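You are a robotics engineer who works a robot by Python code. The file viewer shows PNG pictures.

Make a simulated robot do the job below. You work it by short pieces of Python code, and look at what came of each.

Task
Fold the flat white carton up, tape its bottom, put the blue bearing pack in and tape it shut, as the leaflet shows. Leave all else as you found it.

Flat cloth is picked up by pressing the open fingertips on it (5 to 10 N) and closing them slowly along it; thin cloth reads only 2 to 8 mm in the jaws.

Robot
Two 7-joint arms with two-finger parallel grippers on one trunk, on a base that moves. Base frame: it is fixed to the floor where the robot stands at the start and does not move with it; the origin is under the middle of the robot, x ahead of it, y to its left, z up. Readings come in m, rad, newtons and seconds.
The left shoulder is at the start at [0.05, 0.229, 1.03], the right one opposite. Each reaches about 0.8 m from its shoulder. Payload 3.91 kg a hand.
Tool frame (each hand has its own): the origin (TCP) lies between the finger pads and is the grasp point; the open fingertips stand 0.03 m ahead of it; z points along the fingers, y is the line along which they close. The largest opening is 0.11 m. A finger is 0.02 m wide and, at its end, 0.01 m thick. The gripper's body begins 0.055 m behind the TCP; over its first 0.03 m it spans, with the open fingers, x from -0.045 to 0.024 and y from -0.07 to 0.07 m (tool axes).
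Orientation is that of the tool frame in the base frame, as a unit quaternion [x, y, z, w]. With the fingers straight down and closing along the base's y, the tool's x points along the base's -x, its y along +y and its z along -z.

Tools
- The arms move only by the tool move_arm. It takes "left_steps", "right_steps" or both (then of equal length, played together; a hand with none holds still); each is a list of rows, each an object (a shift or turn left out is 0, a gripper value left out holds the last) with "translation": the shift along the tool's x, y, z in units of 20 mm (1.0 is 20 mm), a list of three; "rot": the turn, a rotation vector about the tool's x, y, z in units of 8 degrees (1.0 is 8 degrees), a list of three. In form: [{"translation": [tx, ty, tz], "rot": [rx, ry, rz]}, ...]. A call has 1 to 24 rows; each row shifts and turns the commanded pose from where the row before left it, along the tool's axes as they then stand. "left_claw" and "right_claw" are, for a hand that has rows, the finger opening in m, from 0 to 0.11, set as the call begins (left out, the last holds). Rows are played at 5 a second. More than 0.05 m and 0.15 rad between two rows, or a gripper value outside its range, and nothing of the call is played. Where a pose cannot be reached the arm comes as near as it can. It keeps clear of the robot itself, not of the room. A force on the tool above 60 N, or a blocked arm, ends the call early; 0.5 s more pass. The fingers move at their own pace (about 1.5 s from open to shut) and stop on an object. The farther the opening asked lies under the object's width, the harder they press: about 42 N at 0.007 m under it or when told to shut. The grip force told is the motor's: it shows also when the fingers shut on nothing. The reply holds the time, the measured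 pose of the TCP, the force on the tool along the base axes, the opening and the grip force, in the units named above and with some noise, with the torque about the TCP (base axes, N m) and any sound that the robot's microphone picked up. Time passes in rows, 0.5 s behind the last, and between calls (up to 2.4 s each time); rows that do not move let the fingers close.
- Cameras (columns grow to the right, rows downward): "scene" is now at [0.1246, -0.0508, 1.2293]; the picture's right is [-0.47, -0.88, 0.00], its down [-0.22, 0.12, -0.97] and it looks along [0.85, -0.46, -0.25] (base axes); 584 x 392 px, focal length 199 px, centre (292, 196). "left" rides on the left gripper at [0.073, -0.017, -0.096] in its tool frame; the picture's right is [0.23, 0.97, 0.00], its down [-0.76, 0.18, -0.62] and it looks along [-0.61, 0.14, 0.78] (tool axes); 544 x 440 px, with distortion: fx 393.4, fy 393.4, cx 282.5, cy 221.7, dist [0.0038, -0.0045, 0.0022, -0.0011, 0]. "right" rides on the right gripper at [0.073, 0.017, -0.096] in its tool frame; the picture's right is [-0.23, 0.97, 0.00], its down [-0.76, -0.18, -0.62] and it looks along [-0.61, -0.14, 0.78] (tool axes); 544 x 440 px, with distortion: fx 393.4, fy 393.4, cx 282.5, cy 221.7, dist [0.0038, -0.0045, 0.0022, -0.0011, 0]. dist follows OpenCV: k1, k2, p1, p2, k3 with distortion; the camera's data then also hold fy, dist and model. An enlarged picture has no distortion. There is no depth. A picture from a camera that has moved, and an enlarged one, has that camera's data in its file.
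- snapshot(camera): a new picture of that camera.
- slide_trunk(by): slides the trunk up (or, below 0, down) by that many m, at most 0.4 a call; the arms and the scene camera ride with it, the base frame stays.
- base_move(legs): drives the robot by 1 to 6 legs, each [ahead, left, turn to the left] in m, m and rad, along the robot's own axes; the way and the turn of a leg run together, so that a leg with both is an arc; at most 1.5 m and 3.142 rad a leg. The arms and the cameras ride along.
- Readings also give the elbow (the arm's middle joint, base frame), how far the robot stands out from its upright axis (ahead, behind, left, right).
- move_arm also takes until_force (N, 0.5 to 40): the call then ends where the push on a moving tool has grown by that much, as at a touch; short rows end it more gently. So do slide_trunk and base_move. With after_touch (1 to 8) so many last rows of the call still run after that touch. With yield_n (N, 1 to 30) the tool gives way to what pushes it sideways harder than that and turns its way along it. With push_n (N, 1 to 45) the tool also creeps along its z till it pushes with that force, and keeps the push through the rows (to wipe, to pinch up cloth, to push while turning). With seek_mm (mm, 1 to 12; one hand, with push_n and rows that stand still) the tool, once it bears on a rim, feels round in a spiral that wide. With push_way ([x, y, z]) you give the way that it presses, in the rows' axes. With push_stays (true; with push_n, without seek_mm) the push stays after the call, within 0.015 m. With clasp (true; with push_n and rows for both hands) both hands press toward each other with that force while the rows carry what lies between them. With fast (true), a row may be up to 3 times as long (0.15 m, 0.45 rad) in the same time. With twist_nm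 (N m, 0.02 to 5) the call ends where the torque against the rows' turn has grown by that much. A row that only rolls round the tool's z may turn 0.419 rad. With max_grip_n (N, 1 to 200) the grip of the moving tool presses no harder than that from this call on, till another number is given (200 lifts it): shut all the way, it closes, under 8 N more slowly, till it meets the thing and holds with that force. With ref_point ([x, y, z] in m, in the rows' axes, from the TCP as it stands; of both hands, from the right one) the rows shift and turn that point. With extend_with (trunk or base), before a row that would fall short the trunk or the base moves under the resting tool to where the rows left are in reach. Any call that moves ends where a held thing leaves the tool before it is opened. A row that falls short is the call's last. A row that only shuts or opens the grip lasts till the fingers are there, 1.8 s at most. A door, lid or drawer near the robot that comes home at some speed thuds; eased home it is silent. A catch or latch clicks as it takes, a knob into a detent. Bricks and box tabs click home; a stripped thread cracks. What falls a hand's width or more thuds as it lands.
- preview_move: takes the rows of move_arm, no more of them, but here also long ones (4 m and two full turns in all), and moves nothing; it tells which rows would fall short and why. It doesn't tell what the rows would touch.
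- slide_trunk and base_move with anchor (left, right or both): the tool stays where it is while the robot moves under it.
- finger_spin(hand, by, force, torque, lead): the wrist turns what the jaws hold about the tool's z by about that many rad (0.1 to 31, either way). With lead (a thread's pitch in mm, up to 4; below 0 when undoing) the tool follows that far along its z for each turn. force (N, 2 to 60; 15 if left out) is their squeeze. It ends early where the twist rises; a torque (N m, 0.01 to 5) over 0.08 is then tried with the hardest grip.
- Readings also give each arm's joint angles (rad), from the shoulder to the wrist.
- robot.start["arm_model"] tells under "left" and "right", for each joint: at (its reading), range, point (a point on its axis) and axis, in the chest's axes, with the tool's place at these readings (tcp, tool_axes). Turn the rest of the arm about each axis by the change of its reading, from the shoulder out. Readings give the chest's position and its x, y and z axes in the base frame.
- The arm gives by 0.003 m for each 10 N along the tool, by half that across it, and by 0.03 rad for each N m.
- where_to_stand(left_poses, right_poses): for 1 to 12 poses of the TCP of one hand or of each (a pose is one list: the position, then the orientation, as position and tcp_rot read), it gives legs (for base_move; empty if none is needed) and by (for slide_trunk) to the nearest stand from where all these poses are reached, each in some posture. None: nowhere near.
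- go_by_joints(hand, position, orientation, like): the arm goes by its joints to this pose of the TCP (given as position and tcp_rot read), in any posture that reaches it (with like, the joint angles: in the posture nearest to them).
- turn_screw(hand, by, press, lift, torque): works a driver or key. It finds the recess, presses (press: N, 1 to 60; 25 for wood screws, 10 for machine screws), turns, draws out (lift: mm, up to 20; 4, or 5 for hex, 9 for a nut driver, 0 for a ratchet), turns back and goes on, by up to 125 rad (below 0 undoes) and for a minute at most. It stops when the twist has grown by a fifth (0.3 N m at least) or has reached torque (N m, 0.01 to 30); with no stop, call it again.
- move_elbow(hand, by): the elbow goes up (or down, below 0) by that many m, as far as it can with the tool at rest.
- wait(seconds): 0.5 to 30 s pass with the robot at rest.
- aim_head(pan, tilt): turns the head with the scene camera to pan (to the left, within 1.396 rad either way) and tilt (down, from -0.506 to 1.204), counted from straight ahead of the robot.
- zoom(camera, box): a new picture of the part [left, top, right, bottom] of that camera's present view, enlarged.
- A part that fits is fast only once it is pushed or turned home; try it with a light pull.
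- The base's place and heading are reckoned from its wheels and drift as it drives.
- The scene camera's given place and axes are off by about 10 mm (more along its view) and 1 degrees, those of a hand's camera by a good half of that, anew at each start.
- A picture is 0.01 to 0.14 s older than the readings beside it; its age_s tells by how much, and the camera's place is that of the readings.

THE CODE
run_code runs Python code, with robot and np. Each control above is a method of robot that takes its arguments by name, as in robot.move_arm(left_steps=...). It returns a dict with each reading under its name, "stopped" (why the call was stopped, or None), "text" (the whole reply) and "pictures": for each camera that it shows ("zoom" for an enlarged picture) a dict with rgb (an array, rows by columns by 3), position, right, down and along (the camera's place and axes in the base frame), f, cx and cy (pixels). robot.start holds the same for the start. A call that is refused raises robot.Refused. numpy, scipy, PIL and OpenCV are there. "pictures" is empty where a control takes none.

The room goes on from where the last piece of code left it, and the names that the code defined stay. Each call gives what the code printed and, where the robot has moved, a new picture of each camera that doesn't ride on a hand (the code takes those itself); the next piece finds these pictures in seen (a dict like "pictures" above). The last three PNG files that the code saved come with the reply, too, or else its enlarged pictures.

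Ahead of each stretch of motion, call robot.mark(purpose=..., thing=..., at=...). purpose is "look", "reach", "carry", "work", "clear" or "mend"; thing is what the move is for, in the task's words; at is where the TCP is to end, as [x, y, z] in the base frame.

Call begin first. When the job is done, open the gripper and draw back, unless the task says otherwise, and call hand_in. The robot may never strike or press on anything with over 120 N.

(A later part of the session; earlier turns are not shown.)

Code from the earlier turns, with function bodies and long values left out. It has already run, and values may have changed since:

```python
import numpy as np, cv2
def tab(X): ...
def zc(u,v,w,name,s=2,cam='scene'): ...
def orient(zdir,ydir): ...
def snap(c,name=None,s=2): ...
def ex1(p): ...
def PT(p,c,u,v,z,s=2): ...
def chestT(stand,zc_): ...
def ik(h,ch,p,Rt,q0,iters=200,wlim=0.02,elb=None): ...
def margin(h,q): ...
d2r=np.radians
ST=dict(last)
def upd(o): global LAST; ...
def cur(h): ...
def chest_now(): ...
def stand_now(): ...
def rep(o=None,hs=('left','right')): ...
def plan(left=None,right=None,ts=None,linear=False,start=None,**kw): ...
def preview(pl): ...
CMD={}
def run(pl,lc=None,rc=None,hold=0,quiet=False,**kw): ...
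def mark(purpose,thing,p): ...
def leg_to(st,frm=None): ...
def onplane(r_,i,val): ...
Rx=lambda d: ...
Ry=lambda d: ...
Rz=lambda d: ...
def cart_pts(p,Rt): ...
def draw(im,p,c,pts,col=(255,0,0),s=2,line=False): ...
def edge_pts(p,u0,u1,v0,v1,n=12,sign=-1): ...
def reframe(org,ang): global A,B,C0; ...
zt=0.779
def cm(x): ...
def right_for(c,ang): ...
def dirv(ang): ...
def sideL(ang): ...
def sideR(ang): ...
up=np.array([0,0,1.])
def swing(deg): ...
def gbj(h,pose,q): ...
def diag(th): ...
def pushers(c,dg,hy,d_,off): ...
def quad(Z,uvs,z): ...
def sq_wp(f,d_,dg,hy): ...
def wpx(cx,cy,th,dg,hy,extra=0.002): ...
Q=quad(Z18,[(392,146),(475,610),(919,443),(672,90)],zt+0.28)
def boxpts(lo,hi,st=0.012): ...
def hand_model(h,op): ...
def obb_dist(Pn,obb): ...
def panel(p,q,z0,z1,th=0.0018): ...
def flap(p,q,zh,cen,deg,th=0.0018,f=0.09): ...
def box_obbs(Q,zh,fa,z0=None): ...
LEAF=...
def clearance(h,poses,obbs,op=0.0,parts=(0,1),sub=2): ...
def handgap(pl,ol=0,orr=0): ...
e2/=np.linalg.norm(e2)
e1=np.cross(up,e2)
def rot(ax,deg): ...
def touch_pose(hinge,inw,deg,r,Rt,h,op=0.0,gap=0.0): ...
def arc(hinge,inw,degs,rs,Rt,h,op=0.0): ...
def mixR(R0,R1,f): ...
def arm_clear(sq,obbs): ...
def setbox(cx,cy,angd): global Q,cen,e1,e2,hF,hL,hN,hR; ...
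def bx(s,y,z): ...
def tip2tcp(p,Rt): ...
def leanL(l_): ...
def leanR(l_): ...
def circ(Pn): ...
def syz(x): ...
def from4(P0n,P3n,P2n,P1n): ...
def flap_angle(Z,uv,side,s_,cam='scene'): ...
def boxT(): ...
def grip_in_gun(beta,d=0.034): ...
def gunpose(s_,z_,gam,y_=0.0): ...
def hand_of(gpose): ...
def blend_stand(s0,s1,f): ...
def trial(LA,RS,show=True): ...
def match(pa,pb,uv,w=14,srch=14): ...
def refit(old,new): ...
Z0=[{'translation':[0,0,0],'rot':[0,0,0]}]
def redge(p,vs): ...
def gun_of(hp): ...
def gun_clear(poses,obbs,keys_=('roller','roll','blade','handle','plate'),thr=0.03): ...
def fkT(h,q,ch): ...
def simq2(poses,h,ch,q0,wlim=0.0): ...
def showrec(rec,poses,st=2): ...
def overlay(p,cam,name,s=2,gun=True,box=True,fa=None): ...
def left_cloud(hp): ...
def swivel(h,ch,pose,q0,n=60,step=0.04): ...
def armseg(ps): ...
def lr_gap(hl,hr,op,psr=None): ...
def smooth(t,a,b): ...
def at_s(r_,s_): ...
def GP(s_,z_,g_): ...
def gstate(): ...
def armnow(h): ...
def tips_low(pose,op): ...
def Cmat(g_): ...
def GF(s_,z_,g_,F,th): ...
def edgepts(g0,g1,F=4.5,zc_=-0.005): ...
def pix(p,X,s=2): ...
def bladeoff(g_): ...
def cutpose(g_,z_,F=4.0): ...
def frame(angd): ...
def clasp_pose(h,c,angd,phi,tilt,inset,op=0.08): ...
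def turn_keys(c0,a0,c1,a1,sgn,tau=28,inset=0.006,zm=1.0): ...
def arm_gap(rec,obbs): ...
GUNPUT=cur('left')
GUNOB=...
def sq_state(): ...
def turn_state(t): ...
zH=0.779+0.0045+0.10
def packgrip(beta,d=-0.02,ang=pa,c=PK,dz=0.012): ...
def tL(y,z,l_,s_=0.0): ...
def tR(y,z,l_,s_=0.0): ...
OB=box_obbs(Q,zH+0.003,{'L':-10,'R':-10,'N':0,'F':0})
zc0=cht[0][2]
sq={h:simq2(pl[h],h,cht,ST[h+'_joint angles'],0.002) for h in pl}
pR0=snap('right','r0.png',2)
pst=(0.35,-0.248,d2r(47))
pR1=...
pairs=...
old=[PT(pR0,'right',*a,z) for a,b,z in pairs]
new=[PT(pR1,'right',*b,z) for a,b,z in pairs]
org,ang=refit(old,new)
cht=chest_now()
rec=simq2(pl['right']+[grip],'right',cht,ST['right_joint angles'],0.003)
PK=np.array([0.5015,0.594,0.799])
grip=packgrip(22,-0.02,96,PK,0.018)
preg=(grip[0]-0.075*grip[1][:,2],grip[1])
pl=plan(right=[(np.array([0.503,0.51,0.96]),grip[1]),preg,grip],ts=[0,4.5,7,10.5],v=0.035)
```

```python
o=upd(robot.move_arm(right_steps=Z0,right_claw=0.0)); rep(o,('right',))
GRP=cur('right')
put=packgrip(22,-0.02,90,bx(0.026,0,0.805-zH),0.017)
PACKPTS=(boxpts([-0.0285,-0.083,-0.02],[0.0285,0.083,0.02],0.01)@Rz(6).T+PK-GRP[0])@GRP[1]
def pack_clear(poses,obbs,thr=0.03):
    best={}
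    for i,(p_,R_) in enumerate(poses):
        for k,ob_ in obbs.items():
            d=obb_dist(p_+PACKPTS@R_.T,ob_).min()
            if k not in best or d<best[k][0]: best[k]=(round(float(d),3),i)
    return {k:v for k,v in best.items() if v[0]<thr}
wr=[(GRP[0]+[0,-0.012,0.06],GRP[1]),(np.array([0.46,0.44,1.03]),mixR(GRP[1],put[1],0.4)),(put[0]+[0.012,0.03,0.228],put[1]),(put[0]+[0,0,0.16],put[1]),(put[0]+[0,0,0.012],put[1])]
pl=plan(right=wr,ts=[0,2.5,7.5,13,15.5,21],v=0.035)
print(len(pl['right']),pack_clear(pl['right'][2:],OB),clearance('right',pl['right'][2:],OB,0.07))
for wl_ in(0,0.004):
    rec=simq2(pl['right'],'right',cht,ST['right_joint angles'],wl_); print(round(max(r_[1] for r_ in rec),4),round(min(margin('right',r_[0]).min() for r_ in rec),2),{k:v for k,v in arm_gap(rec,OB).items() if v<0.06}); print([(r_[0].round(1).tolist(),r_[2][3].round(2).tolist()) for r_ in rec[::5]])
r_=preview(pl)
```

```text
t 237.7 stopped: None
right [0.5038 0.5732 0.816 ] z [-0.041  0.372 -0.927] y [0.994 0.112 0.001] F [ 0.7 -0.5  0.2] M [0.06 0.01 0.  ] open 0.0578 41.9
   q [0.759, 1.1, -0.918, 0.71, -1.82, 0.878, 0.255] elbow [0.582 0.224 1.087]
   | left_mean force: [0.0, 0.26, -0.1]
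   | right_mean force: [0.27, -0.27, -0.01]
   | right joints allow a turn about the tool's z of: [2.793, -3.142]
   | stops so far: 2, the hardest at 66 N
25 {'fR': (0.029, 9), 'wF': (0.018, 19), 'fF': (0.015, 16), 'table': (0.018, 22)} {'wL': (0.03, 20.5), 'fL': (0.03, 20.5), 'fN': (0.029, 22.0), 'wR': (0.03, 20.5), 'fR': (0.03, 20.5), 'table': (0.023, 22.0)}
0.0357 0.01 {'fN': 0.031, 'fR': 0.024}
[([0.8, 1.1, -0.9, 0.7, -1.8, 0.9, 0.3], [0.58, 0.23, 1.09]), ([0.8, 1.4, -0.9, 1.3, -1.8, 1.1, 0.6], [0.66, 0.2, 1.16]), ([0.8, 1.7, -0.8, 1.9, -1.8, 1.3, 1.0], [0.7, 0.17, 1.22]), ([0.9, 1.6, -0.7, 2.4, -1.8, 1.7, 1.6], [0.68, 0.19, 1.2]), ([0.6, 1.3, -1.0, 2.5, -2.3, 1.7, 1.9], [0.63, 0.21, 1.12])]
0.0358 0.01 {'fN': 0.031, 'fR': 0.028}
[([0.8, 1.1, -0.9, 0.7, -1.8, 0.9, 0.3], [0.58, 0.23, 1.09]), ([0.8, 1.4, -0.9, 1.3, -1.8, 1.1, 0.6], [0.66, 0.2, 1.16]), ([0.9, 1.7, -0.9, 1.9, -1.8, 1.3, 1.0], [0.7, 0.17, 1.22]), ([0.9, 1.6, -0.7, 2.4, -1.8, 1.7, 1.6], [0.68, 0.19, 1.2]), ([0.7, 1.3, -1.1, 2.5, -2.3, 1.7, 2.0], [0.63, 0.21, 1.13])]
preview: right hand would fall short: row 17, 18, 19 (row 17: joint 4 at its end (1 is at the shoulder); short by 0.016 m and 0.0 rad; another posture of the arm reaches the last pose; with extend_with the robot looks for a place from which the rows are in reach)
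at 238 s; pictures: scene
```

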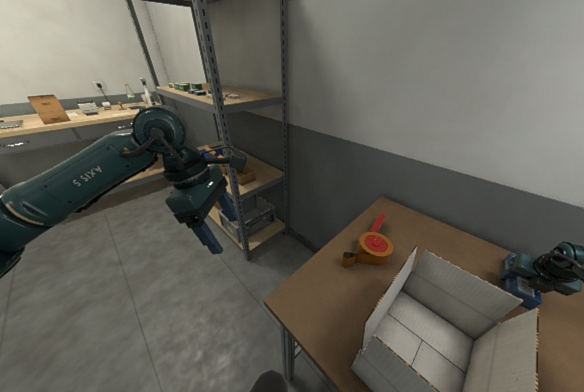

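```python
RH1=orient(-up,e2); RH2=rot(e1,18)@orient(-up,-e1)
KG3=[(-0.168,0.075,83),(-0.16,-0.046,93),(-0.14,0.01,94),(-0.09,0.012,94),(0.0,0.012,74),(0.125,0.012,44),(0.145,-0.057,40),(0.15,-0.06,66)]
hold1=tip2tcp(bx(0.085,0,0.0045),RH1); hold2=tip2tcp(bx(0.03,0.066,0.007),RH2)
farF=tip2tcp(bx(0.155,0.024,0.10),leanR(0)); nearF=tip2tcp(bx(-0.155,0,0.10),leanL(0))
foldL=tip2tcp(bx(0,-0.125,0.07),leanL(62)); foldR=tip2tcp(bx(0,0.125,0.07),leanR(60))
res=[]
for a in (0.16,0.20,0.24,0.28):
  for hdg in (-22,-12,-2):
    for zc_ in (1.19,1.11):
        ch=chestT((a,-0.25,d2r(hdg)),zc_); q_=np.array([1.5,0.3,-1.8,2.2,-0.8,-1.2,-0.9]); ms=[];es=[];q4=[]
        for k in KG3:
            q_,e,ps=ik('left',ch,*GP(*k),q_,iters=50,wlim=0.01); ms.append(margin('left',q_).min()); es.append(e); q4.append(q_[3])
        qg,eg,_=ik('left',ch,*GUNPUT,[1.25,0.3,-1.68,0.7,-2.0,0.95,1.08],iters=50,wlim=0.003)
        qn_,en,_=ik('left',ch,*nearF,[1.5,0.7,-1.4,2.1,-1.4,1.6,0],iters=50,wlim=0.01)
        ql,el,_=ik('left',ch,*foldL,[0.9,0.7,-1.0,1.8,-1.3,1.2,-1.0],iters=50,wlim=0.01)
        q1,e1_,ps1=ik('right',ch,*hold1,[1.55,0.24,-1.5,1.3,-1.6,1.6,0.5],iters=50,wlim=0.003)
        qf,ef,_=ik('right',ch,*farF,[1.55,0.24,-1.5,1.0,-1.6,1.6,-1.0],iters=50,wlim=0.003)
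        qR,eR,psR=ik('right',ch,*foldR,[1.0,0.8,-1.0,1.4,-1.0,1.2,-1.2],iters=50,wlim=0.003)
        gap=min(lr_gap(GP(*k),hold1,0.04,ps1)[1] for k in KG3[1:4])
        print(a,hdg,zc_,'tape m %.2f e %.3f q4 %.2f-%.2f'%(min(ms),max(es),min(q4),max(q4)),'| gun q4 %.2f e %.3f'%(qg[3],eg),'| near %.2f %.3f foldL %.2f q6 %.1f'%(qn_[3],en,ql[3],ql[5]),'| far %.2f %.3f foldR %.2f %.3f q6 %.1f'%(qf[3],ef,qR[3],eR,qR[5]),'gap',gap)
```

```text
0.16 -22 1.19 tape m 0.14 e 0.011 q4 0.32-2.37 | gun q4 0.96 e 0.000 | near 1.81 0.000 foldL 2.13 q6 0.6 | far 0.34 0.013 foldR 0.99 0.000 q6 1.6 gap 0.03
0.16 -22 1.11 tape m 0.05 e 0.000 q4 0.69-2.46 | gun q4 1.14 e 0.000 | near 1.77 0.000 foldL 2.22 q6 0.7 | far 0.40 0.020 foldR 1.09 0.000 q6 1.7 gap 0.026
0.16 -12 1.19 tape m 0.10 e 0.048 q4 0.13-2.25 | gun q4 0.57 e 0.000 | near 1.67 0.000 foldL 1.99 q6 0.7 | far 0.76 0.000 foldR 1.24 0.000 q6 1.5 gap 0.053
0.16 -12 1.11 tape m 0.18 e 0.020 q4 0.40-2.33 | gun q4 0.83 e 0.000 | near 1.62 0.000 foldL 2.07 q6 0.8 | far 0.68 0.000 foldR 1.32 0.000 q6 1.6 gap 0.05
0.16 -2 1.19 tape m 0.17 e 0.101 q4 0.36-2.13 | gun q4 0.04 e 0.030 | near 1.53 0.000 foldL 1.83 q6 0.8 | far 1.10 0.000 foldR 1.42 0.000 q6 1.4 gap 0.069
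0.16 -2 1.11 tape m 0.01 e 0.069 q4 0.04-2.20 | gun q4 0.09 e 0.003 | near 1.48 0.000 foldL 1.91 q6 0.9 | far 1.05 0.000 foldR 1.49 0.000 q6 1.5 gap 0.065
0.2 -22 1.19 tape m 0.03 e 0.000 q4 0.37-2.48 | gun q4 1.03 e 0.000 | near 1.97 0.000 foldL 2.15 q6 0.5 | far 0.34 0.019 foldR 1.13 0.000 q6 1.5 gap 0.038
0.2 -22 1.11 tape m 0.01 e 0.039 q4 0.82-2.50 | gun q4 1.20 e 0.000 | near 1.92 0.000 foldL 2.24 q6 0.6 | far 0.34 0.029 foldR 1.22 0.000 q6 1.6 gap 0.035
0.2 -12 1.19 tape m 0.01 e 0.365 q4 0.04-2.36 | gun q4 0.70 e 0.000 | near 1.83 0.000 foldL 2.02 q6 0.7 | far 0.73 0.000 foldR 1.36 0.000 q6 1.4 gap 0.061
0.2 -12 1.11 tape m 0.01 e 0.526 q4 0.04-2.44 | gun q4 0.92 e 0.000 | near 1.79 0.000 foldL 2.10 q6 0.8 | far 0.64 0.000 foldR 1.43 0.000 q6 1.5 gap 0.059
0.2 -2 1.19 tape m 0.01 e 0.081 q4 0.04-2.24 | gun q4 0.09 e 0.017 | near 1.70 0.000 foldL 1.86 q6 0.9 | far 1.08 0.000 foldR 1.53 0.000 q6 1.3 gap 0.078
0.2 -2 1.11 tape m 0.20 e 0.052 q4 0.26-2.31 | gun q4 0.44 e 0.000 | near 1.65 0.000 foldL 1.94 q6 0.9 | far 1.03 0.000 foldR 1.60 0.000 q6 1.4 gap 0.076
0.24 -22 1.19 tape m 0.01 e 0.036 q4 0.56-2.50 | gun q4 1.08 e 0.000 | near 2.12 0.000 foldL 2.16 q6 0.5 | far 0.04 0.089 foldR 1.24 0.000 q6 1.4 gap 0.043
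0.24 -22 1.11 tape m 0.01 e 0.100 q4 0.92-2.50 | gun q4 1.24 e 0.000 | near 2.07 0.000 foldL 2.25 q6 0.6 | far 0.04 0.084 foldR 1.32 0.000 q6 1.5 gap 0.041
0.24 -12 1.19 tape m 0.06 e 0.026 q4 0.34-2.45 | gun q4 0.78 e 0.000 | near 1.98 0.000 foldL 2.03 q6 0.7 | far 0.67 0.000 foldR 1.45 0.000 q6 1.3 gap 0.067
0.24 -12 1.11 tape m 0.01 e 0.021 q4 0.48-2.50 | gun q4 0.98 e 0.000 | near 1.94 0.000 foldL 2.11 q6 0.8 | far 0.57 0.000 foldR 1.53 0.000 q6 1.4 gap 0.066
0.24 -2 1.19 tape m 0.01 e 0.066 q4 0.04-2.33 | gun q4 0.26 e 0.009 | near 1.85 0.000 foldL 1.88 q6 0.9 | far 1.04 0.000 foldR 1.62 0.000 q6 1.2 gap 0.085
0.24 -2 1.11 tape m 0.01 e 1.341 q4 0.04-2.41 | gun q4 0.58 e 0.000 | near 1.81 0.000 foldL 1.96 q6 1.0 | far 0.98 0.000 foldR 1.70 0.000 q6 1.3 gap 0.084
0.28 -22 1.19 tape m 0.01 e 0.076 q4 0.66-2.50 | gun q4 1.10 e 0.000 | near 2.26 0.000 foldL 2.14 q6 0.5 | far 0.04 0.133 foldR 1.32 0.000 q6 1.4 gap 0.046
0.28 -22 1.11 tape m 0.01 e 0.158 q4 0.98-2.50 | gun q4 1.26 e 0.000 | near 2.20 0.000 foldL 2.23 q6 0.6 | far 0.04 0.126 foldR 1.40 0.000 q6 1.4 gap 0.045
0.28 -12 1.19 tape m 0.01 e 0.017 q4 0.34-2.50 | gun q4 0.82 e 0.000 | near 2.12 0.000 foldL 2.02 q6 0.8 | far 0.55 0.000 foldR 1.52 0.000 q6 1.3 gap 0.071
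0.28 -12 1.11 tape m 0.01 e 0.069 q4 0.61-2.50 | gun q4 1.02 e 0.000 | near 2.07 0.000 foldL 2.11 q6 0.9 | far 0.42 0.000 foldR 1.60 0.000 q6 1.3 gap 0.07
0.28 -2 1.19 tape m 0.01 e 0.057 q4 0.04-2.40 | gun q4 0.13 e 0.001 | near 1.99 0.000 foldL 1.88 q6 0.9 | far 0.98 0.000 foldR 1.70 0.000 q6 1.1 gap 0.09
0.28 -2 1.11 tape m 0.01 e 0.810 q4 0.04-2.49 | gun q4 0.65 e 0.000 | near 1.94 0.000 foldL 1.96 q6 1.0 | far 0.92 0.000 foldR 1.77 0.000 q6 1.2 gap 0.09
at 238 s; pictures: none, as the robot has not moved
```

```python
fst=(0.335,-0.26,0.0)
RB=(np.array([0.44,0.345,1.06]),mixR(GRP[1],put[1],0.6))
pl=plan(right=[(GRP[0]+[0,-0.012,0.06],GRP[1]),(np.array([0.475,0.46,1.03]),mixR(GRP[1],put[1],0.3)),RB],ts=[0,2.5,7.5,11.5],v=0.035)
rec=simq2(pl['right'],'right',cht,ST['right_joint angles'],0.003); qr=rec[-1][0]
print(pack_clear(pl['right'][3:],OB,0.05),{k:v for k,v in arm_gap(rec,OB).items() if v<0.08},qr.round(2))
s0=stand_now()
for f in np.linspace(0,1,7):
    ch=chestT(blend_stand(s0,fst,f),zc0); qr,e,ps=ik('right',ch,*RB,qr,iters=40,wlim=0.002); print(qr.round(2),round(e,4),ps[3].round(2),arm_gap([(qr,e,ps)],{'leaf':LEAF['leaf']}))
r_=preview(pl)
mark('carry','blue bearing pack',put[0])
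o=run(pl); pR0=snap('right','r0.png',2)
```

```text
{'fR': (0.046, 8), 'fF': (0.044, 8)} {} [ 0.86  1.82 -0.81  2.15 -1.76  1.39  1.19]
[ 0.86  1.82 -0.81  2.16 -1.76  1.38  1.2 ] 0.0 [0.72 0.15 1.25] {'leaf': 0.163}
[ 0.84  1.47 -0.66  2.07 -1.89  1.61  1.14] 0.0 [0.71 0.16 1.18] {'leaf': 0.098}
[ 0.95  1.16 -0.68  1.96 -2.04  1.77  1.06] 0.0 [0.7  0.16 1.13] {'leaf': 0.064}
[ 1.08  0.92 -0.78  1.83 -2.12  1.81  0.98] 0.0 [0.68 0.14 1.11] {'leaf': 0.068}
[ 1.19  0.73 -0.89  1.69 -2.17  1.79  0.92] 0.0 [0.68 0.13 1.11] {'leaf': 0.086}
[ 1.27  0.53 -0.98  1.53 -2.18  1.74  0.86] 0.0 [0.67 0.11 1.12] {'leaf': 0.11}
[ 1.34  0.34 -1.06  1.35 -2.18  1.67  0.78] 0.0 [0.65 0.08 1.14] {'leaf': 0.139}
preview: every row is in reach
t 241.0 stopped: None
right [0.4377 0.3457 1.0616] z [-0.013  0.37  -0.929] y [ 0.999  0.035 -0.001] F [ 0.3  0.6 -6.4] M [-0.12  0.    0.  ] open 0.0578 41.1
   q [0.922, 1.789, -0.859, 2.145, -1.773, 1.417, 1.196] elbow [0.712 0.147 1.235]
   | right joints allow a turn about the tool's z of: [1.745, -4.189]
   | stops so far: 2, the hardest at 66 N
   right off target [-2.3  0.7  1.6] mm [-0.3  0.  -0.6] deg
at 241 s; pictures: scene, r0.png
```

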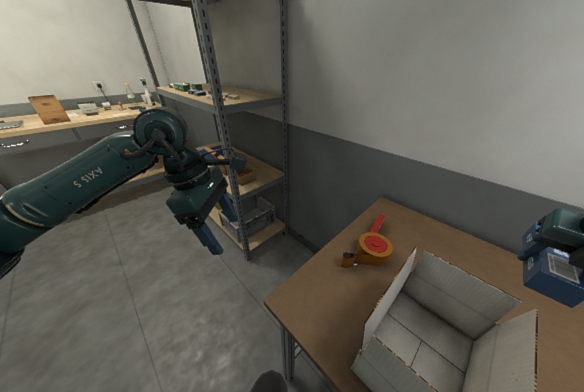

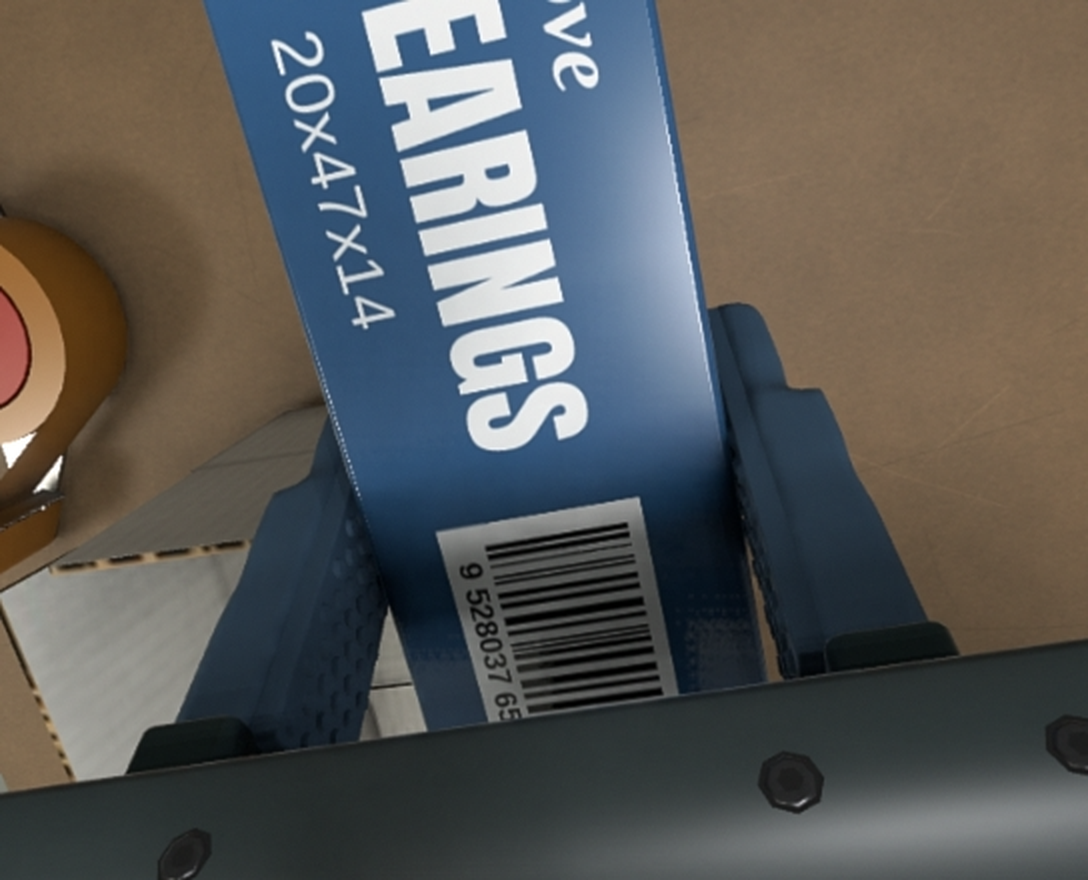

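```python
mark('carry','blue bearing pack',put[0])
o=upd(robot.base_move(legs=[leg_to(fst)],anchor='right')); rep(o); print(stand_now(),chest_now()[0])
p=snap('scene','s.png',2); Z=zc(305,280,240,'z1.png',2); overlay(Z,'scene','z1.png',gun=False)
E=edge_pts(p,160,250,345,385,n=6,sign=-1)+edge_pts(p,305,440,360,391,n=6,sign=-1)
print([PT(p,'scene',u,v,zt,1)[:2].round(3).tolist() for u,v in E])
```

```text
t 247.7 stopped: None
left [0.1997 0.1563 1.0836] z [ 0.255 -0.025 -0.967] y [-0.082 -0.997  0.004] F [ 0.4  0.1 -0.8] M [ 0.01 -0.   -0.02] open 0.0797 0.0
   q [1.326, 0.709, -1.011, 1.915, -1.489, 1.78, -0.476] elbow [-0.086  0.026  1.142]
right [0.4311 0.3477 1.0615] z [-0.02   0.368 -0.93 ] y [ 0.999  0.049 -0.002] F [-0.8 -0.3 -6.9] M [-0.14  0.    0.  ] open 0.0578 42.2
   q [1.337, 0.318, -1.03, 1.326, -2.203, 1.688, 0.768] elbow [0.641 0.085 1.133]
   | stops so far: 2, the hardest at 66 N
(np.float64(0.33366575081280975), np.float64(-0.26307188712632923), np.float64(0.009742224240880282)) [ 0.3344 -0.2609  1.1919]
[[0.054, 0.002], [0.093, 0.002], [0.133, 0.002], [0.172, 0.002], [0.212, 0.003], [0.252, 0.002], [0.373, 0.003], [0.432, 0.005], [0.492, 0.005], [0.551, 0.005], [0.611, 0.005], [0.672, 0.006]]
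at 248 s; pictures: scene, s.png, z1.png
```

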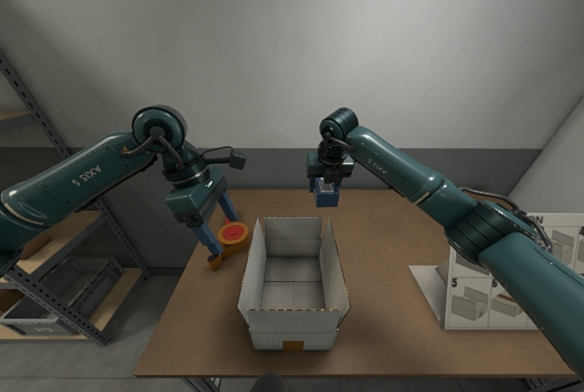

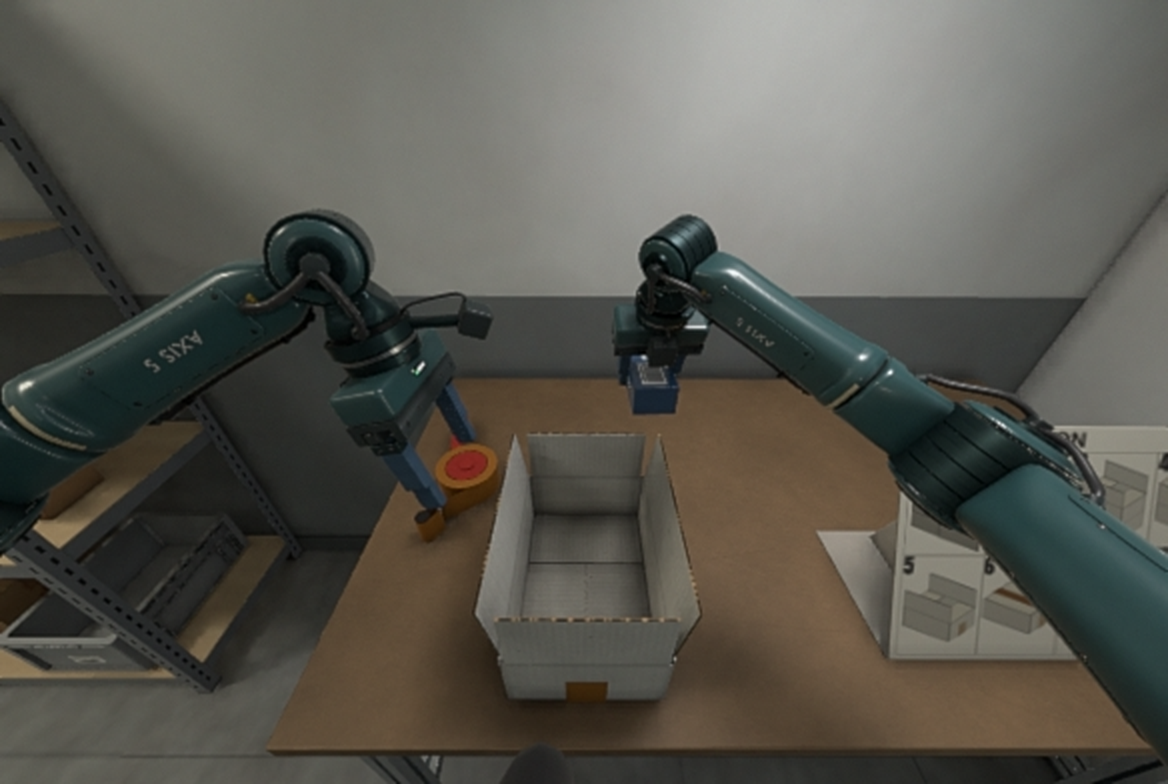

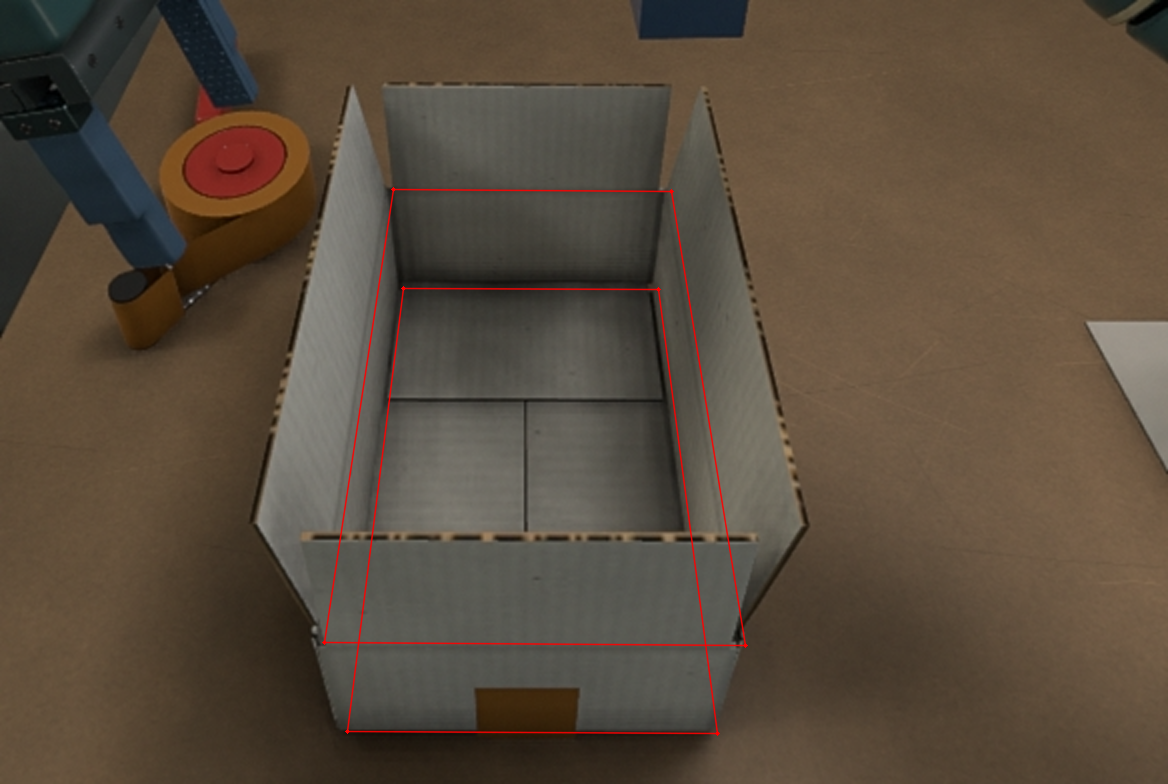

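```python
reframe((-0.002,0.001),d2r(0.35))
Xs=[PT(Z,'scene',*uv,zH+0.09) for uv in((385,85),(302,537),(758,538),(670,85))]; print(np.round(Xs,4))
cN=np.mean(Xs,0); dd=(Xs[0]+Xs[3]-Xs[1]-Xs[2])/2; an=np.degrees(np.arctan2(dd[1],dd[0]))-90; print(cN,an,np.linalg.norm(dd))
print(PT(Z,'scene',526,401,0.782),PT(Z,'scene',526,530,0.782),PT(Z,'scene',339,729,zt),PT(Z,'scene',716,731,zt),'leaf',PT(Z,'scene',1086,322,zt),'hub',PT(Z,'scene',235,156,0.843))
setbox(cN[0],cN[1],an); cht=chest_now()
OB=box_obbs(Q,zH+0.003,{'L':-10,'R':-10,'N':0,'F':0}); OB.update(LEAF); OB.update(GUNOB)
put=packgrip(22,-0.02,90+an,bx(0.02,0,0.805-zH),0.017)
LN=(bx(-0.15,-0.16,0.17),leanL(10))
wr=[(put[0]+[0.015,0.035,0.228],put[1]),(put[0]+[0,0,0.165],put[1]),(put[0]+[0,0,0.012],put[1])]
pl=plan(right=wr,left=[LN,LN],ts={'right':[0,4.5,7,13],'left':[0,7,13]},v=0.035)
print(len(pl['right']),pack_clear(pl['right'],OB),clearance('right',pl['right'],OB,0.058),handgap(pl,0.08,0.058))
rec=simq2(pl['right'],'right',cht,ST['right_joint angles'],0.003); print(round(max(r_[1] for r_ in rec),4),round(min(margin('right',r_[0]).min() for r_ in rec),2),{k:v for k,v in arm_gap(rec,OB).items() if v<0.06}); print([(r_[0].round(1).tolist(),r_[2][3].round(2).tolist()) for r_ in rec[::4]])
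r_=preview(pl)
```

```text
[[0.2648 0.3026 0.9735]
 [0.2628 0.0451 0.9735]
 [0.434  0.0448 0.9735]
 [0.4339 0.3032 0.9735]]
[0.3489 0.1739 0.9735] -0.21496243814058857 0.25795280868838144
[0.3494 0.2189 0.782 ] [0.3489 0.1396 0.782 ] [0.2565 0.0465 0.779 ] [0.4417 0.0456 0.779 ] leaf [0.7365 0.2801 0.779 ] hub [0.1375 0.374  0.843 ]
14 {'wF': (0.024, 10), 'fF': (0.02, 7), 'table': (0.018, 13)} {'wL': (0.03, 11.5), 'fL': (0.03, 11.5), 'fN': (0.023, 13.0), 'wR': (0.03, 11.5), 'fR': (0.03, 11.5), 'table': (0.023, 13.0)} 0.03290884804121996
0.0 0.26 {'fN': 0.026, 'fR': 0.025}
[([1.4, 0.3, -1.1, 1.3, -2.2, 1.7, 0.8], [0.65, 0.08, 1.14]), ([1.4, 0.4, -1.2, 1.7, -2.1, 1.7, 1.2], [0.66, 0.08, 1.15]), ([1.4, 0.3, -1.5, 1.9, -2.1, 1.6, 1.5], [0.65, 0.08, 1.13]), ([1.2, 0.3, -1.7, 1.8, -2.4, 1.4, 1.6], [0.64, 0.07, 1.08])]
preview: every row is in reach
at 248 s; pictures: scene
```

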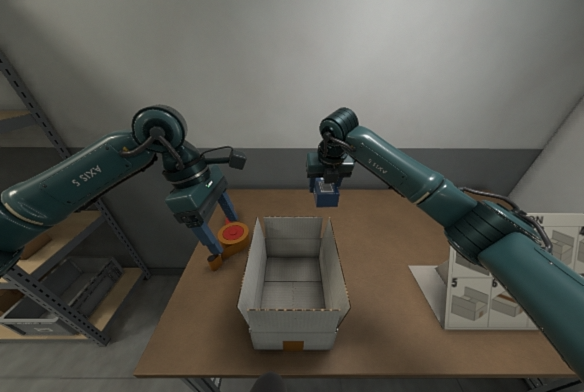

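```python
mark('carry','blue bearing pack',put[0])
o=run(pl,lc=0.0)
Z=zc(320,270,240,'z1.png',2); print({k:v for k,v in arm_gap([(0,0,armnow('right'))],OB).items() if v<0.06})
```

```text
t 250.8 stopped: None
left [0.1886 0.0265 1.0538] z [ 0.176  0.004 -0.984] y [-0.007 -1.    -0.006] F [ 0.7 -0.3  0. ] M [-0.03 -0.01  0.04] open 0.0 32.2
   q [1.244, 0.881, -1.005, 2.435, -1.463, 1.752, -0.068] elbow [-0.124 -0.013  1.135]
right [0.3495 0.1737 0.8336] z [-0.     0.378 -0.926] y [ 1. -0. -0.] F [ 0.2 -0.2 -6.3] M [-0.15  0.01 -0.02] open 0.0578 41.2
   q [1.077, 0.33, -1.604, 1.751, -2.454, 1.438, 1.503] elbow [0.643 0.051 1.05 ]
   | left joints allow a turn about the tool's z of: [2.967, -2.967]
   | right joints allow a turn about the tool's z of: [1.92, -5.061]
   | stops so far: 2, the hardest at 66 N
   left off target [0.3 2.  0.3] mm [ 0.3 -0.2 -0.2] deg
   right off target [ 0.7 -0.2 -0.4] mm [0.2 0.  0.2] deg
{'fN': 0.025, 'fR': 0.012}
at 251 s; pictures: scene, z1.png
```

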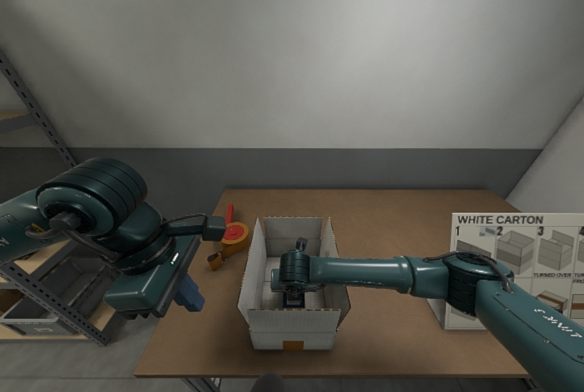

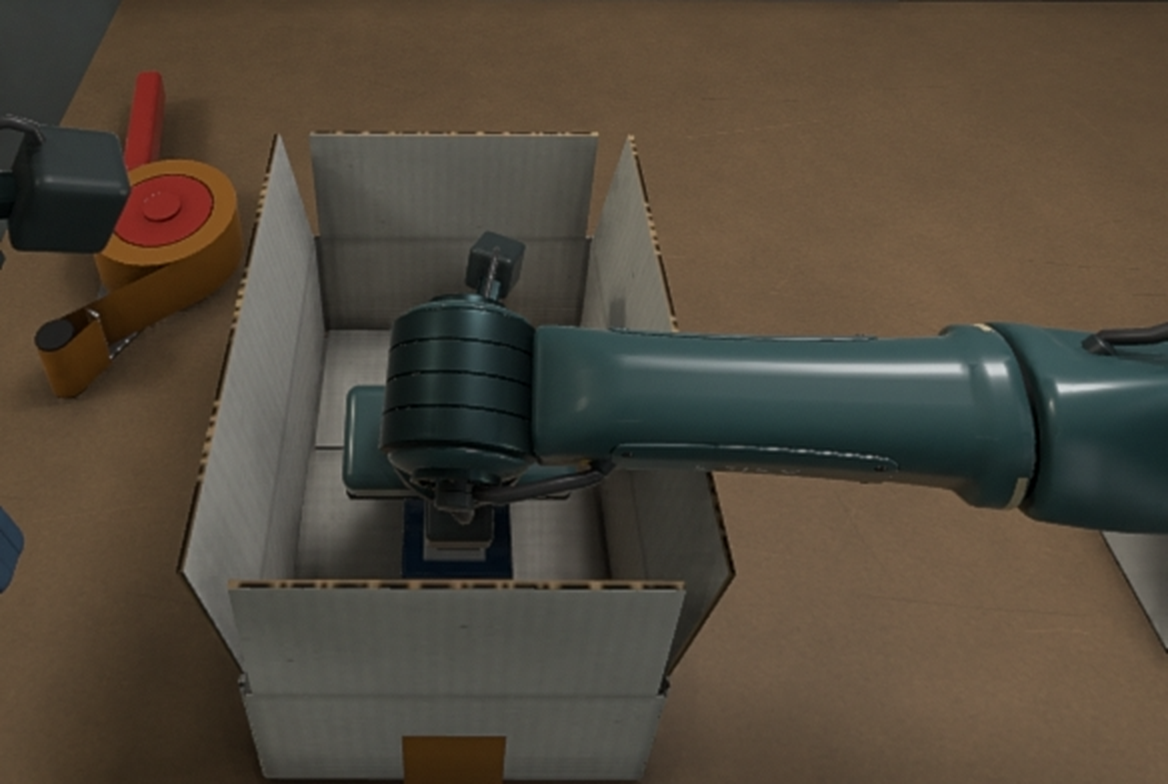

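```python
mark('carry','blue bearing pack',put[0])
o=upd(robot.move_elbow(hand='right',by=0.045)); rep(o,('right',))
c=cur('right'); pl=plan(right=[(c[0]-0.018*up,c[1])],v=0.004,ease=1)
o=run(pl,until_force=5); print({k:v for k,v in arm_gap([(0,0,armnow('right'))],OB).items() if v<0.06})
pR=snap('right','r.png',2)
```

```text
t 251.8 stopped: None
right [0.3497 0.1736 0.8334] z [ 0.002  0.376 -0.927] y [ 1.    -0.001  0.001] F [ 0.4 -0.6 -7.1] M [-0.18  0.02  0.02] open 0.0578 41.3
   q [1.269, 0.305, -1.817, 1.754, -2.327, 1.314, 1.642] elbow [0.638 0.072 1.094]
   | stops so far: 2, the hardest at 66 N
t 253.3 stopped: stopped in row 5 (right hand): the force on the tool changed by as much as was asked; the commanded pose now lies on the row's line, as far along as the tool got
right [0.3491 0.1742 0.8244] z [ 0.002  0.376 -0.927] y [ 1.    -0.001  0.001] F [-0.4 -0.1 -5.4] M [-0.12  0.01  0.02] open 0.0578 41.6
   q [1.246, 0.298, -1.824, 1.73, -2.347, 1.299, 1.641] elbow [0.635 0.075 1.089]
   | right joints allow a turn about the tool's z of: [1.92, -5.061]
   | stops so far: 2, the hardest at 66 N
   | stopped in row 5 (right hand): the force on the tool changed by as much as was asked; the commanded pose now lies on the row's line, as far along as the tool got
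   right off target [-0.6  0.6  9. ] mm [ 0. -0.  0.] deg
{'fN': 0.021, 'fR': 0.018}
at 253 s; pictures: scene, r.png
```

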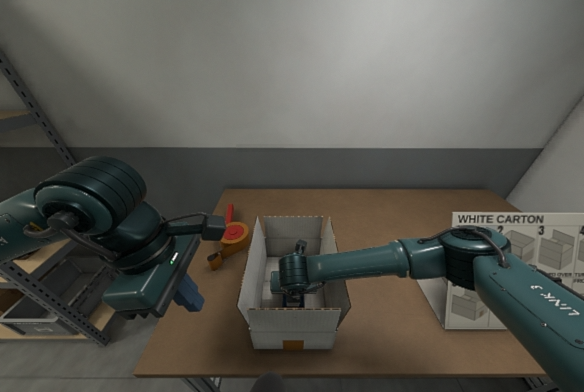

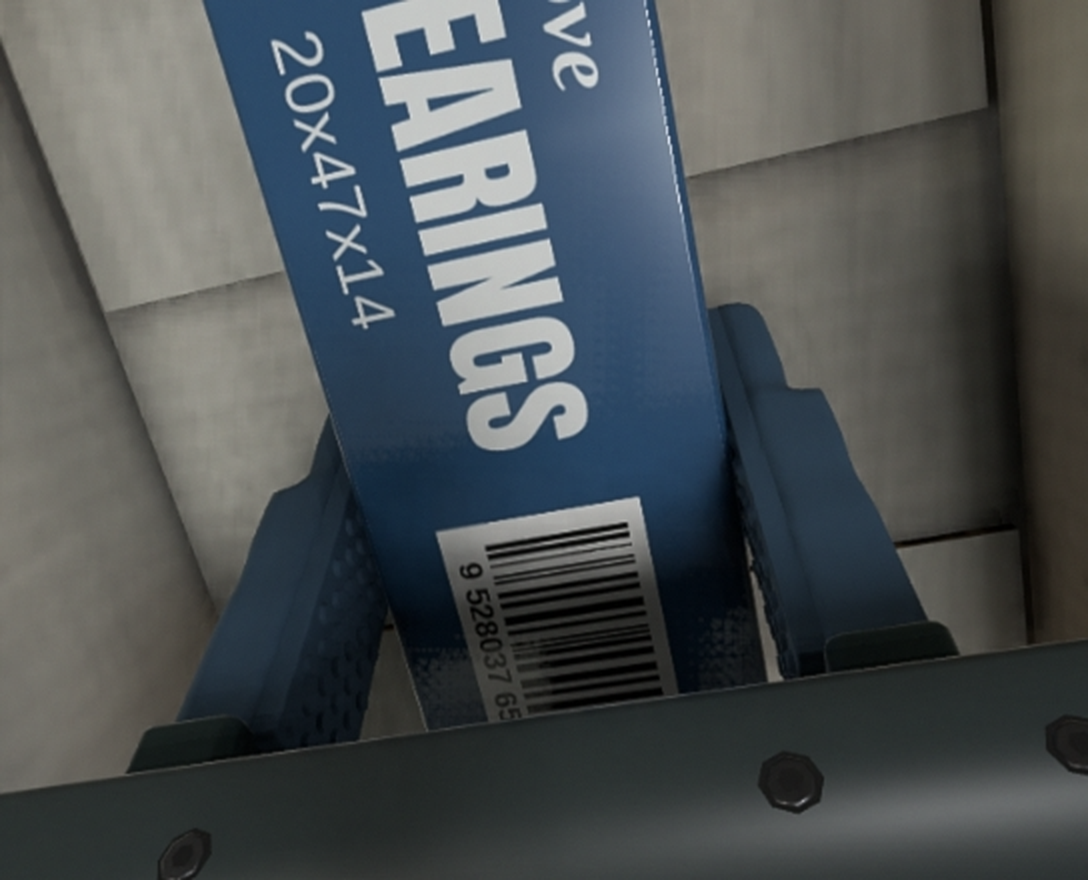

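```python
RH1=orient(-up,e2)
def RF(l_): return rot(e2,-l_)@RH1          # l_>0: wrist toward the far side
def LNr(l_): return rot(e2,l_)@leanL(0)     # l_>0: wrist toward the robot
print(RF(10)[:,2].round(2),LNr(10)[:,2].round(2))
hF2=bx(0.13,0.02,0); hN2=bx(-0.13,-0.015,0)
degs=[0,20,40,60,80,100,122]; rs=[0.072,0.072,0.071,0.069,0.067,0.065,0.062]
lr_=[-4,-2,0,2,4,6,8]; ll_=[6,8,10,12,14,16,18]
aR=[touch_pose(hF2,-e1,d_,r_,RF(l_),'right') for d_,r_,l_ in zip(degs,rs,lr_)]
aL=[touch_pose(hN2,e1,d_,r_,LNr(l_),'left') for d_,r_,l_ in zip(degs,rs,ll_)]
c=cur('right')
sR=(aR[0][0]+0.012*e1,aR[0][1]); sL=(aL[0][0]-0.012*e1,aL[0][1])
plO=plan(right=[(c[0]+[0,0,0.06],c[1]),(c[0]+[0.005,0.02,0.17],RF(-16)),(sR[0]+[0,-0.02,0.05],RF(-8)),(sR[0]+[0,0,0.025],RF(-5)),sR],
         left=[cur('left'),(sL[0]+[-0.06,-0.005,0.05],mixR(cur('left')[1],sL[1],0.6)),sL],ts={'right':[0,2,5.3,9,10.3,11.5],'left':[0,4.5,8.5,11.5]},v=0.035)
plF=plan(right=aR,left=aL,start={'right':sR,'left':sL},ts=[0,0.7,1.7,2.7,3.7,4.7,5.7,6.8],v=0.018)
for nm,pl in (('out',plO),('fold',plF)):
    q0={h:(ST[h+'_joint angles'] if nm=='out' else sq[h][-1][0]) for h in pl}
    sq={h:simq2(pl[h],h,cht,q0[h],0.003) for h in pl}
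    print(nm,len(pl['left']),'gap',round(handgap(pl,0,0.0),3))
    for h in pl: print('  ',h,round(max(r_[1] for r_ in sq[h]),4),round(min(margin(h,r_[0]).min() for r_ in sq[h]),2),sq[h][-1][0].round(2),{k:v for k,v in arm_gap(sq[h],OB).items() if v<0.04},clearance(h,pl[h],OB if nm=='out' else {k:OB[k] for k in('fL','fR','wL','wR','wN','wF')},0.075 if nm=='out' and h=='right' else 0))
r_=preview({h:plO[h]+plF[h][1:] for h in plO})
```

```text
[-0.   -0.17 -0.98] [ 0.    0.17 -0.98]
out 14 gap 0.043
   left 0.0 0.07 [ 1.57  0.25 -1.63  2.2  -1.71  1.56  0.38] {} {'fN': (0.011, 13.0)}
   right 0.0 0.49 [ 1.57  0.12 -1.63  0.95 -1.59  1.47  0.85] {'fN': 0.022, 'fR': 0.021} {'wL': (0.03, 0.0), 'fL': (0.03, 0.0), 'fN': (0.019, 0.0), 'wR': (0.03, 1.5), 'fR': (0.03, 1.5), 'fF': (0.011, 13.0), 'table': (0.014, 0.0)}
fold 13 gap 0.055
   left 0.0 0.31 [ 1.51  0.22 -1.94  2.02 -2.11  1.35  0.35] {} {'fR': (0.012, 12.0), 'wN': (0.03, 12.0)}
   right 0.0 0.52 [ 1.42  0.17 -1.72  1.1  -1.51  1.43  0.94] {} {'fR': (0.019, 11.5)}
preview: every row is in reach
at 253 s; pictures: scene
```

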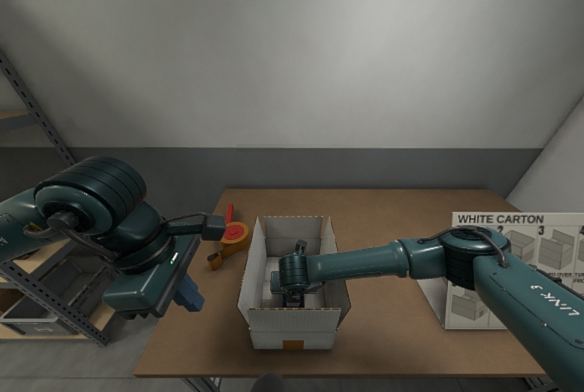

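```python
mark('clear','blue bearing pack',c[0]+[0,0,0.17])
o=upd(robot.move_arm(right_steps=Z0,right_claw=0.076)); rep(o,('right',))
c=cur('right')
plO=plan(right=[(c[0]+[0,0,0.06],c[1]),(c[0]+[0.005,0.02,0.17],RF(-16)),(sR[0]+[0,-0.02,0.05],RF(-8)),(sR[0]+[0,0,0.025],RF(-5)),sR],
         left=[cur('left'),(sL[0]+[-0.06,-0.005,0.05],mixR(cur('left')[1],sL[1],0.6)),sL],ts={'right':[0,2,5.3,9,10.3,11.5],'left':[0,4.5,8.5,11.5]},v=0.03)
mark('reach','short flaps',sR[0])
o=run(plO)
Z=zc(300,255,260,'z1.png',2); pR=snap('right','r.png',2)
```

```text
t 253.9 stopped: None
right [0.349  0.1747 0.8248] z [ 0.002  0.376 -0.927] y [ 1.    -0.001  0.001] F [ 0.5  0.1 -0.2] M [ 0.    0.03 -0.01] open 0.0757 0.0
   q [1.246, 0.297, -1.822, 1.73, -2.347, 1.299, 1.639] elbow [0.633 0.071 1.091]
   | left_mean force: [-0.16, -0.12, 0.18]
   | right_mean force: [0.08, -0.5, -1.85]
   | right joints allow a turn about the tool's z of: [1.92, -5.061]
   | stops so far: 2, the hardest at 66 N
t 257.4 stopped: None
left [0.3328 0.0165 0.985 ] z [ 0.     0.101 -0.995] y [-0.007 -0.995 -0.101] F [-0.1 -0.3 -0.3] M [ 0.01 -0.03  0.01] open 0.0 31.9
   q [1.433, 0.251, -1.531, 2.204, -1.77, 1.689, 0.354] elbow [0.046 0.09  1.153]
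right [0.3709 0.326  0.9833] z [-0.001  0.076 -0.997] y [ 1.    -0.002 -0.001] F [0.5 0.6 0.4] M [ 0.    0.01 -0.01] open 0.0757 0.1
   q [1.506, 0.126, -1.51, 0.965, -1.707, 1.525, 0.845] elbow [0.58  0.094 1.174]
   | left joints allow a turn about the tool's z of: [3.316, -2.618]
   | right joints allow a turn about the tool's z of: [2.094, -3.84]
   | stops so far: 2, the hardest at 66 N
   left off target [-0.5 -0.4 -0.3] mm [-0.2  0.  -0.2] deg
   right off target [ 1.4  0.3 -2.1] mm [0.3 0.1 0.1] deg
at 257 s; pictures: scene, z1.png, r.png
```

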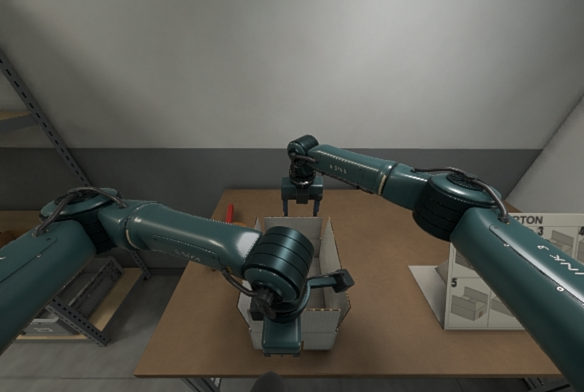

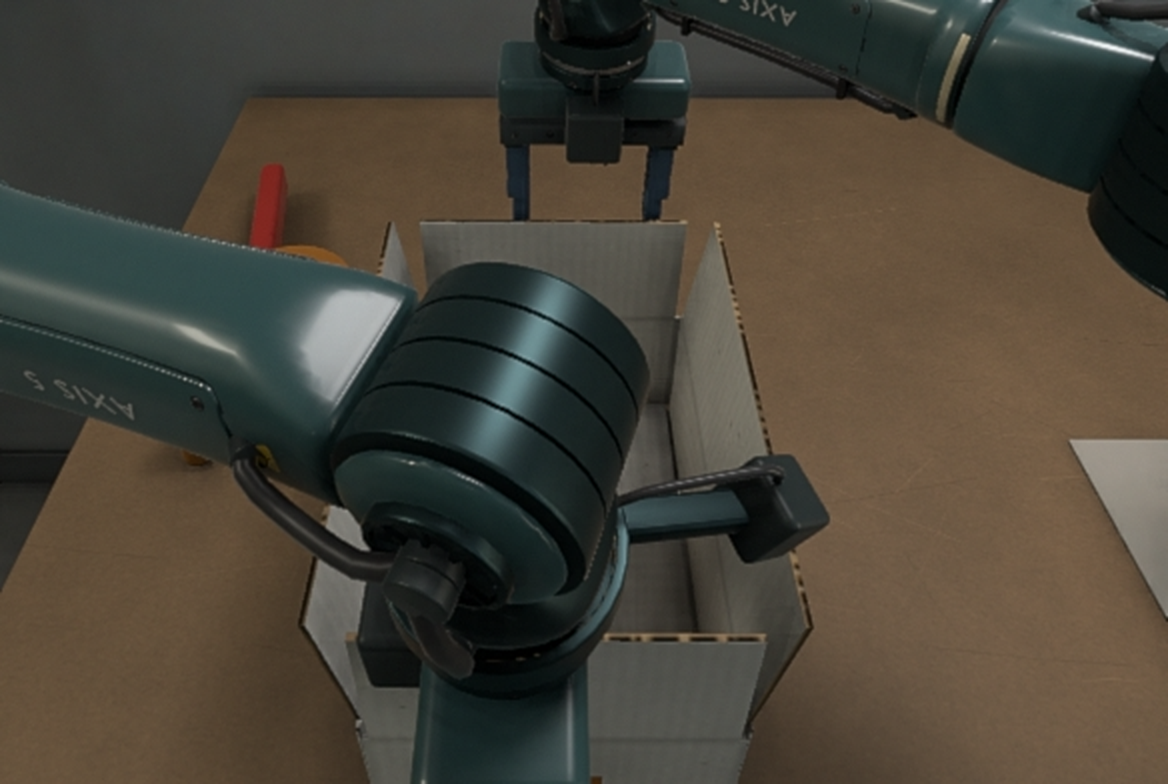

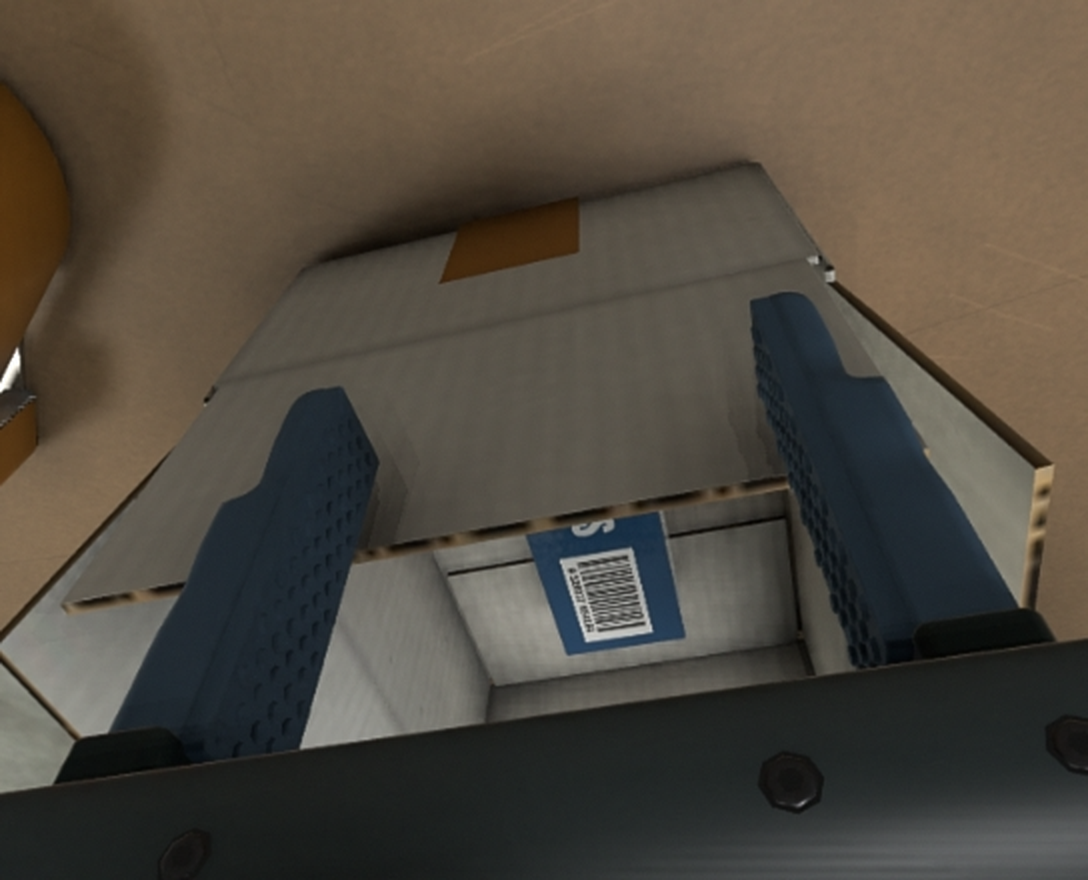

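```python
plF=plan(right=aR,left=aL,start=CMD,ts=[0,0.7,1.7,2.7,3.7,4.7,5.7,6.8],v=0.016)
mark('work','short flaps',aR[-1][0])
o=run(plF,hold=0); sq_state()
Z=zc(300,270,220,'z1.png',2); pR=snap('right','r.png',2)
```

```text
t 260.4 stopped: None
left [0.3329 0.0958 0.8887] z [ 0.001  0.319 -0.948] y [ 0.005 -0.948 -0.319] F [0.8 4.1 2.1] M [0.1  0.01 0.03] open 0.0 31.8
   q [1.318, 0.274, -1.761, 2.011, -2.222, 1.517, 0.237] elbow [0.038 0.077 1.113]
right [0.369  0.2488 0.8869] z [ 0.001 -0.147 -0.989] y [ 1.    -0.001  0.001] F [-1.  -3.4  2.4] M [-0.08  0.01 -0.04] open 0.0756 0.0
   q [1.328, 0.182, -1.557, 1.11, -1.651, 1.525, 0.934] elbow [0.6   0.085 1.122]
   | left joints allow a turn about the tool's z of: [3.665, -3.316]
   | right joints allow a turn about the tool's z of: [2.094, -3.84]
   | stops so far: 2, the hardest at 66 N
   left off target [-0.7  3.4  1.3] mm [ 0.6 -0.1  0.5] deg
   right off target [-0.1 -2.2 -0.6] mm [-0.4 -0.1  0.2] deg
left F s,y,z [4.1 0.7 2.1]
right F s,y,z [-3.4 -1.   2.4]
at 260 s; pictures: scene, z1.png, r.png
```

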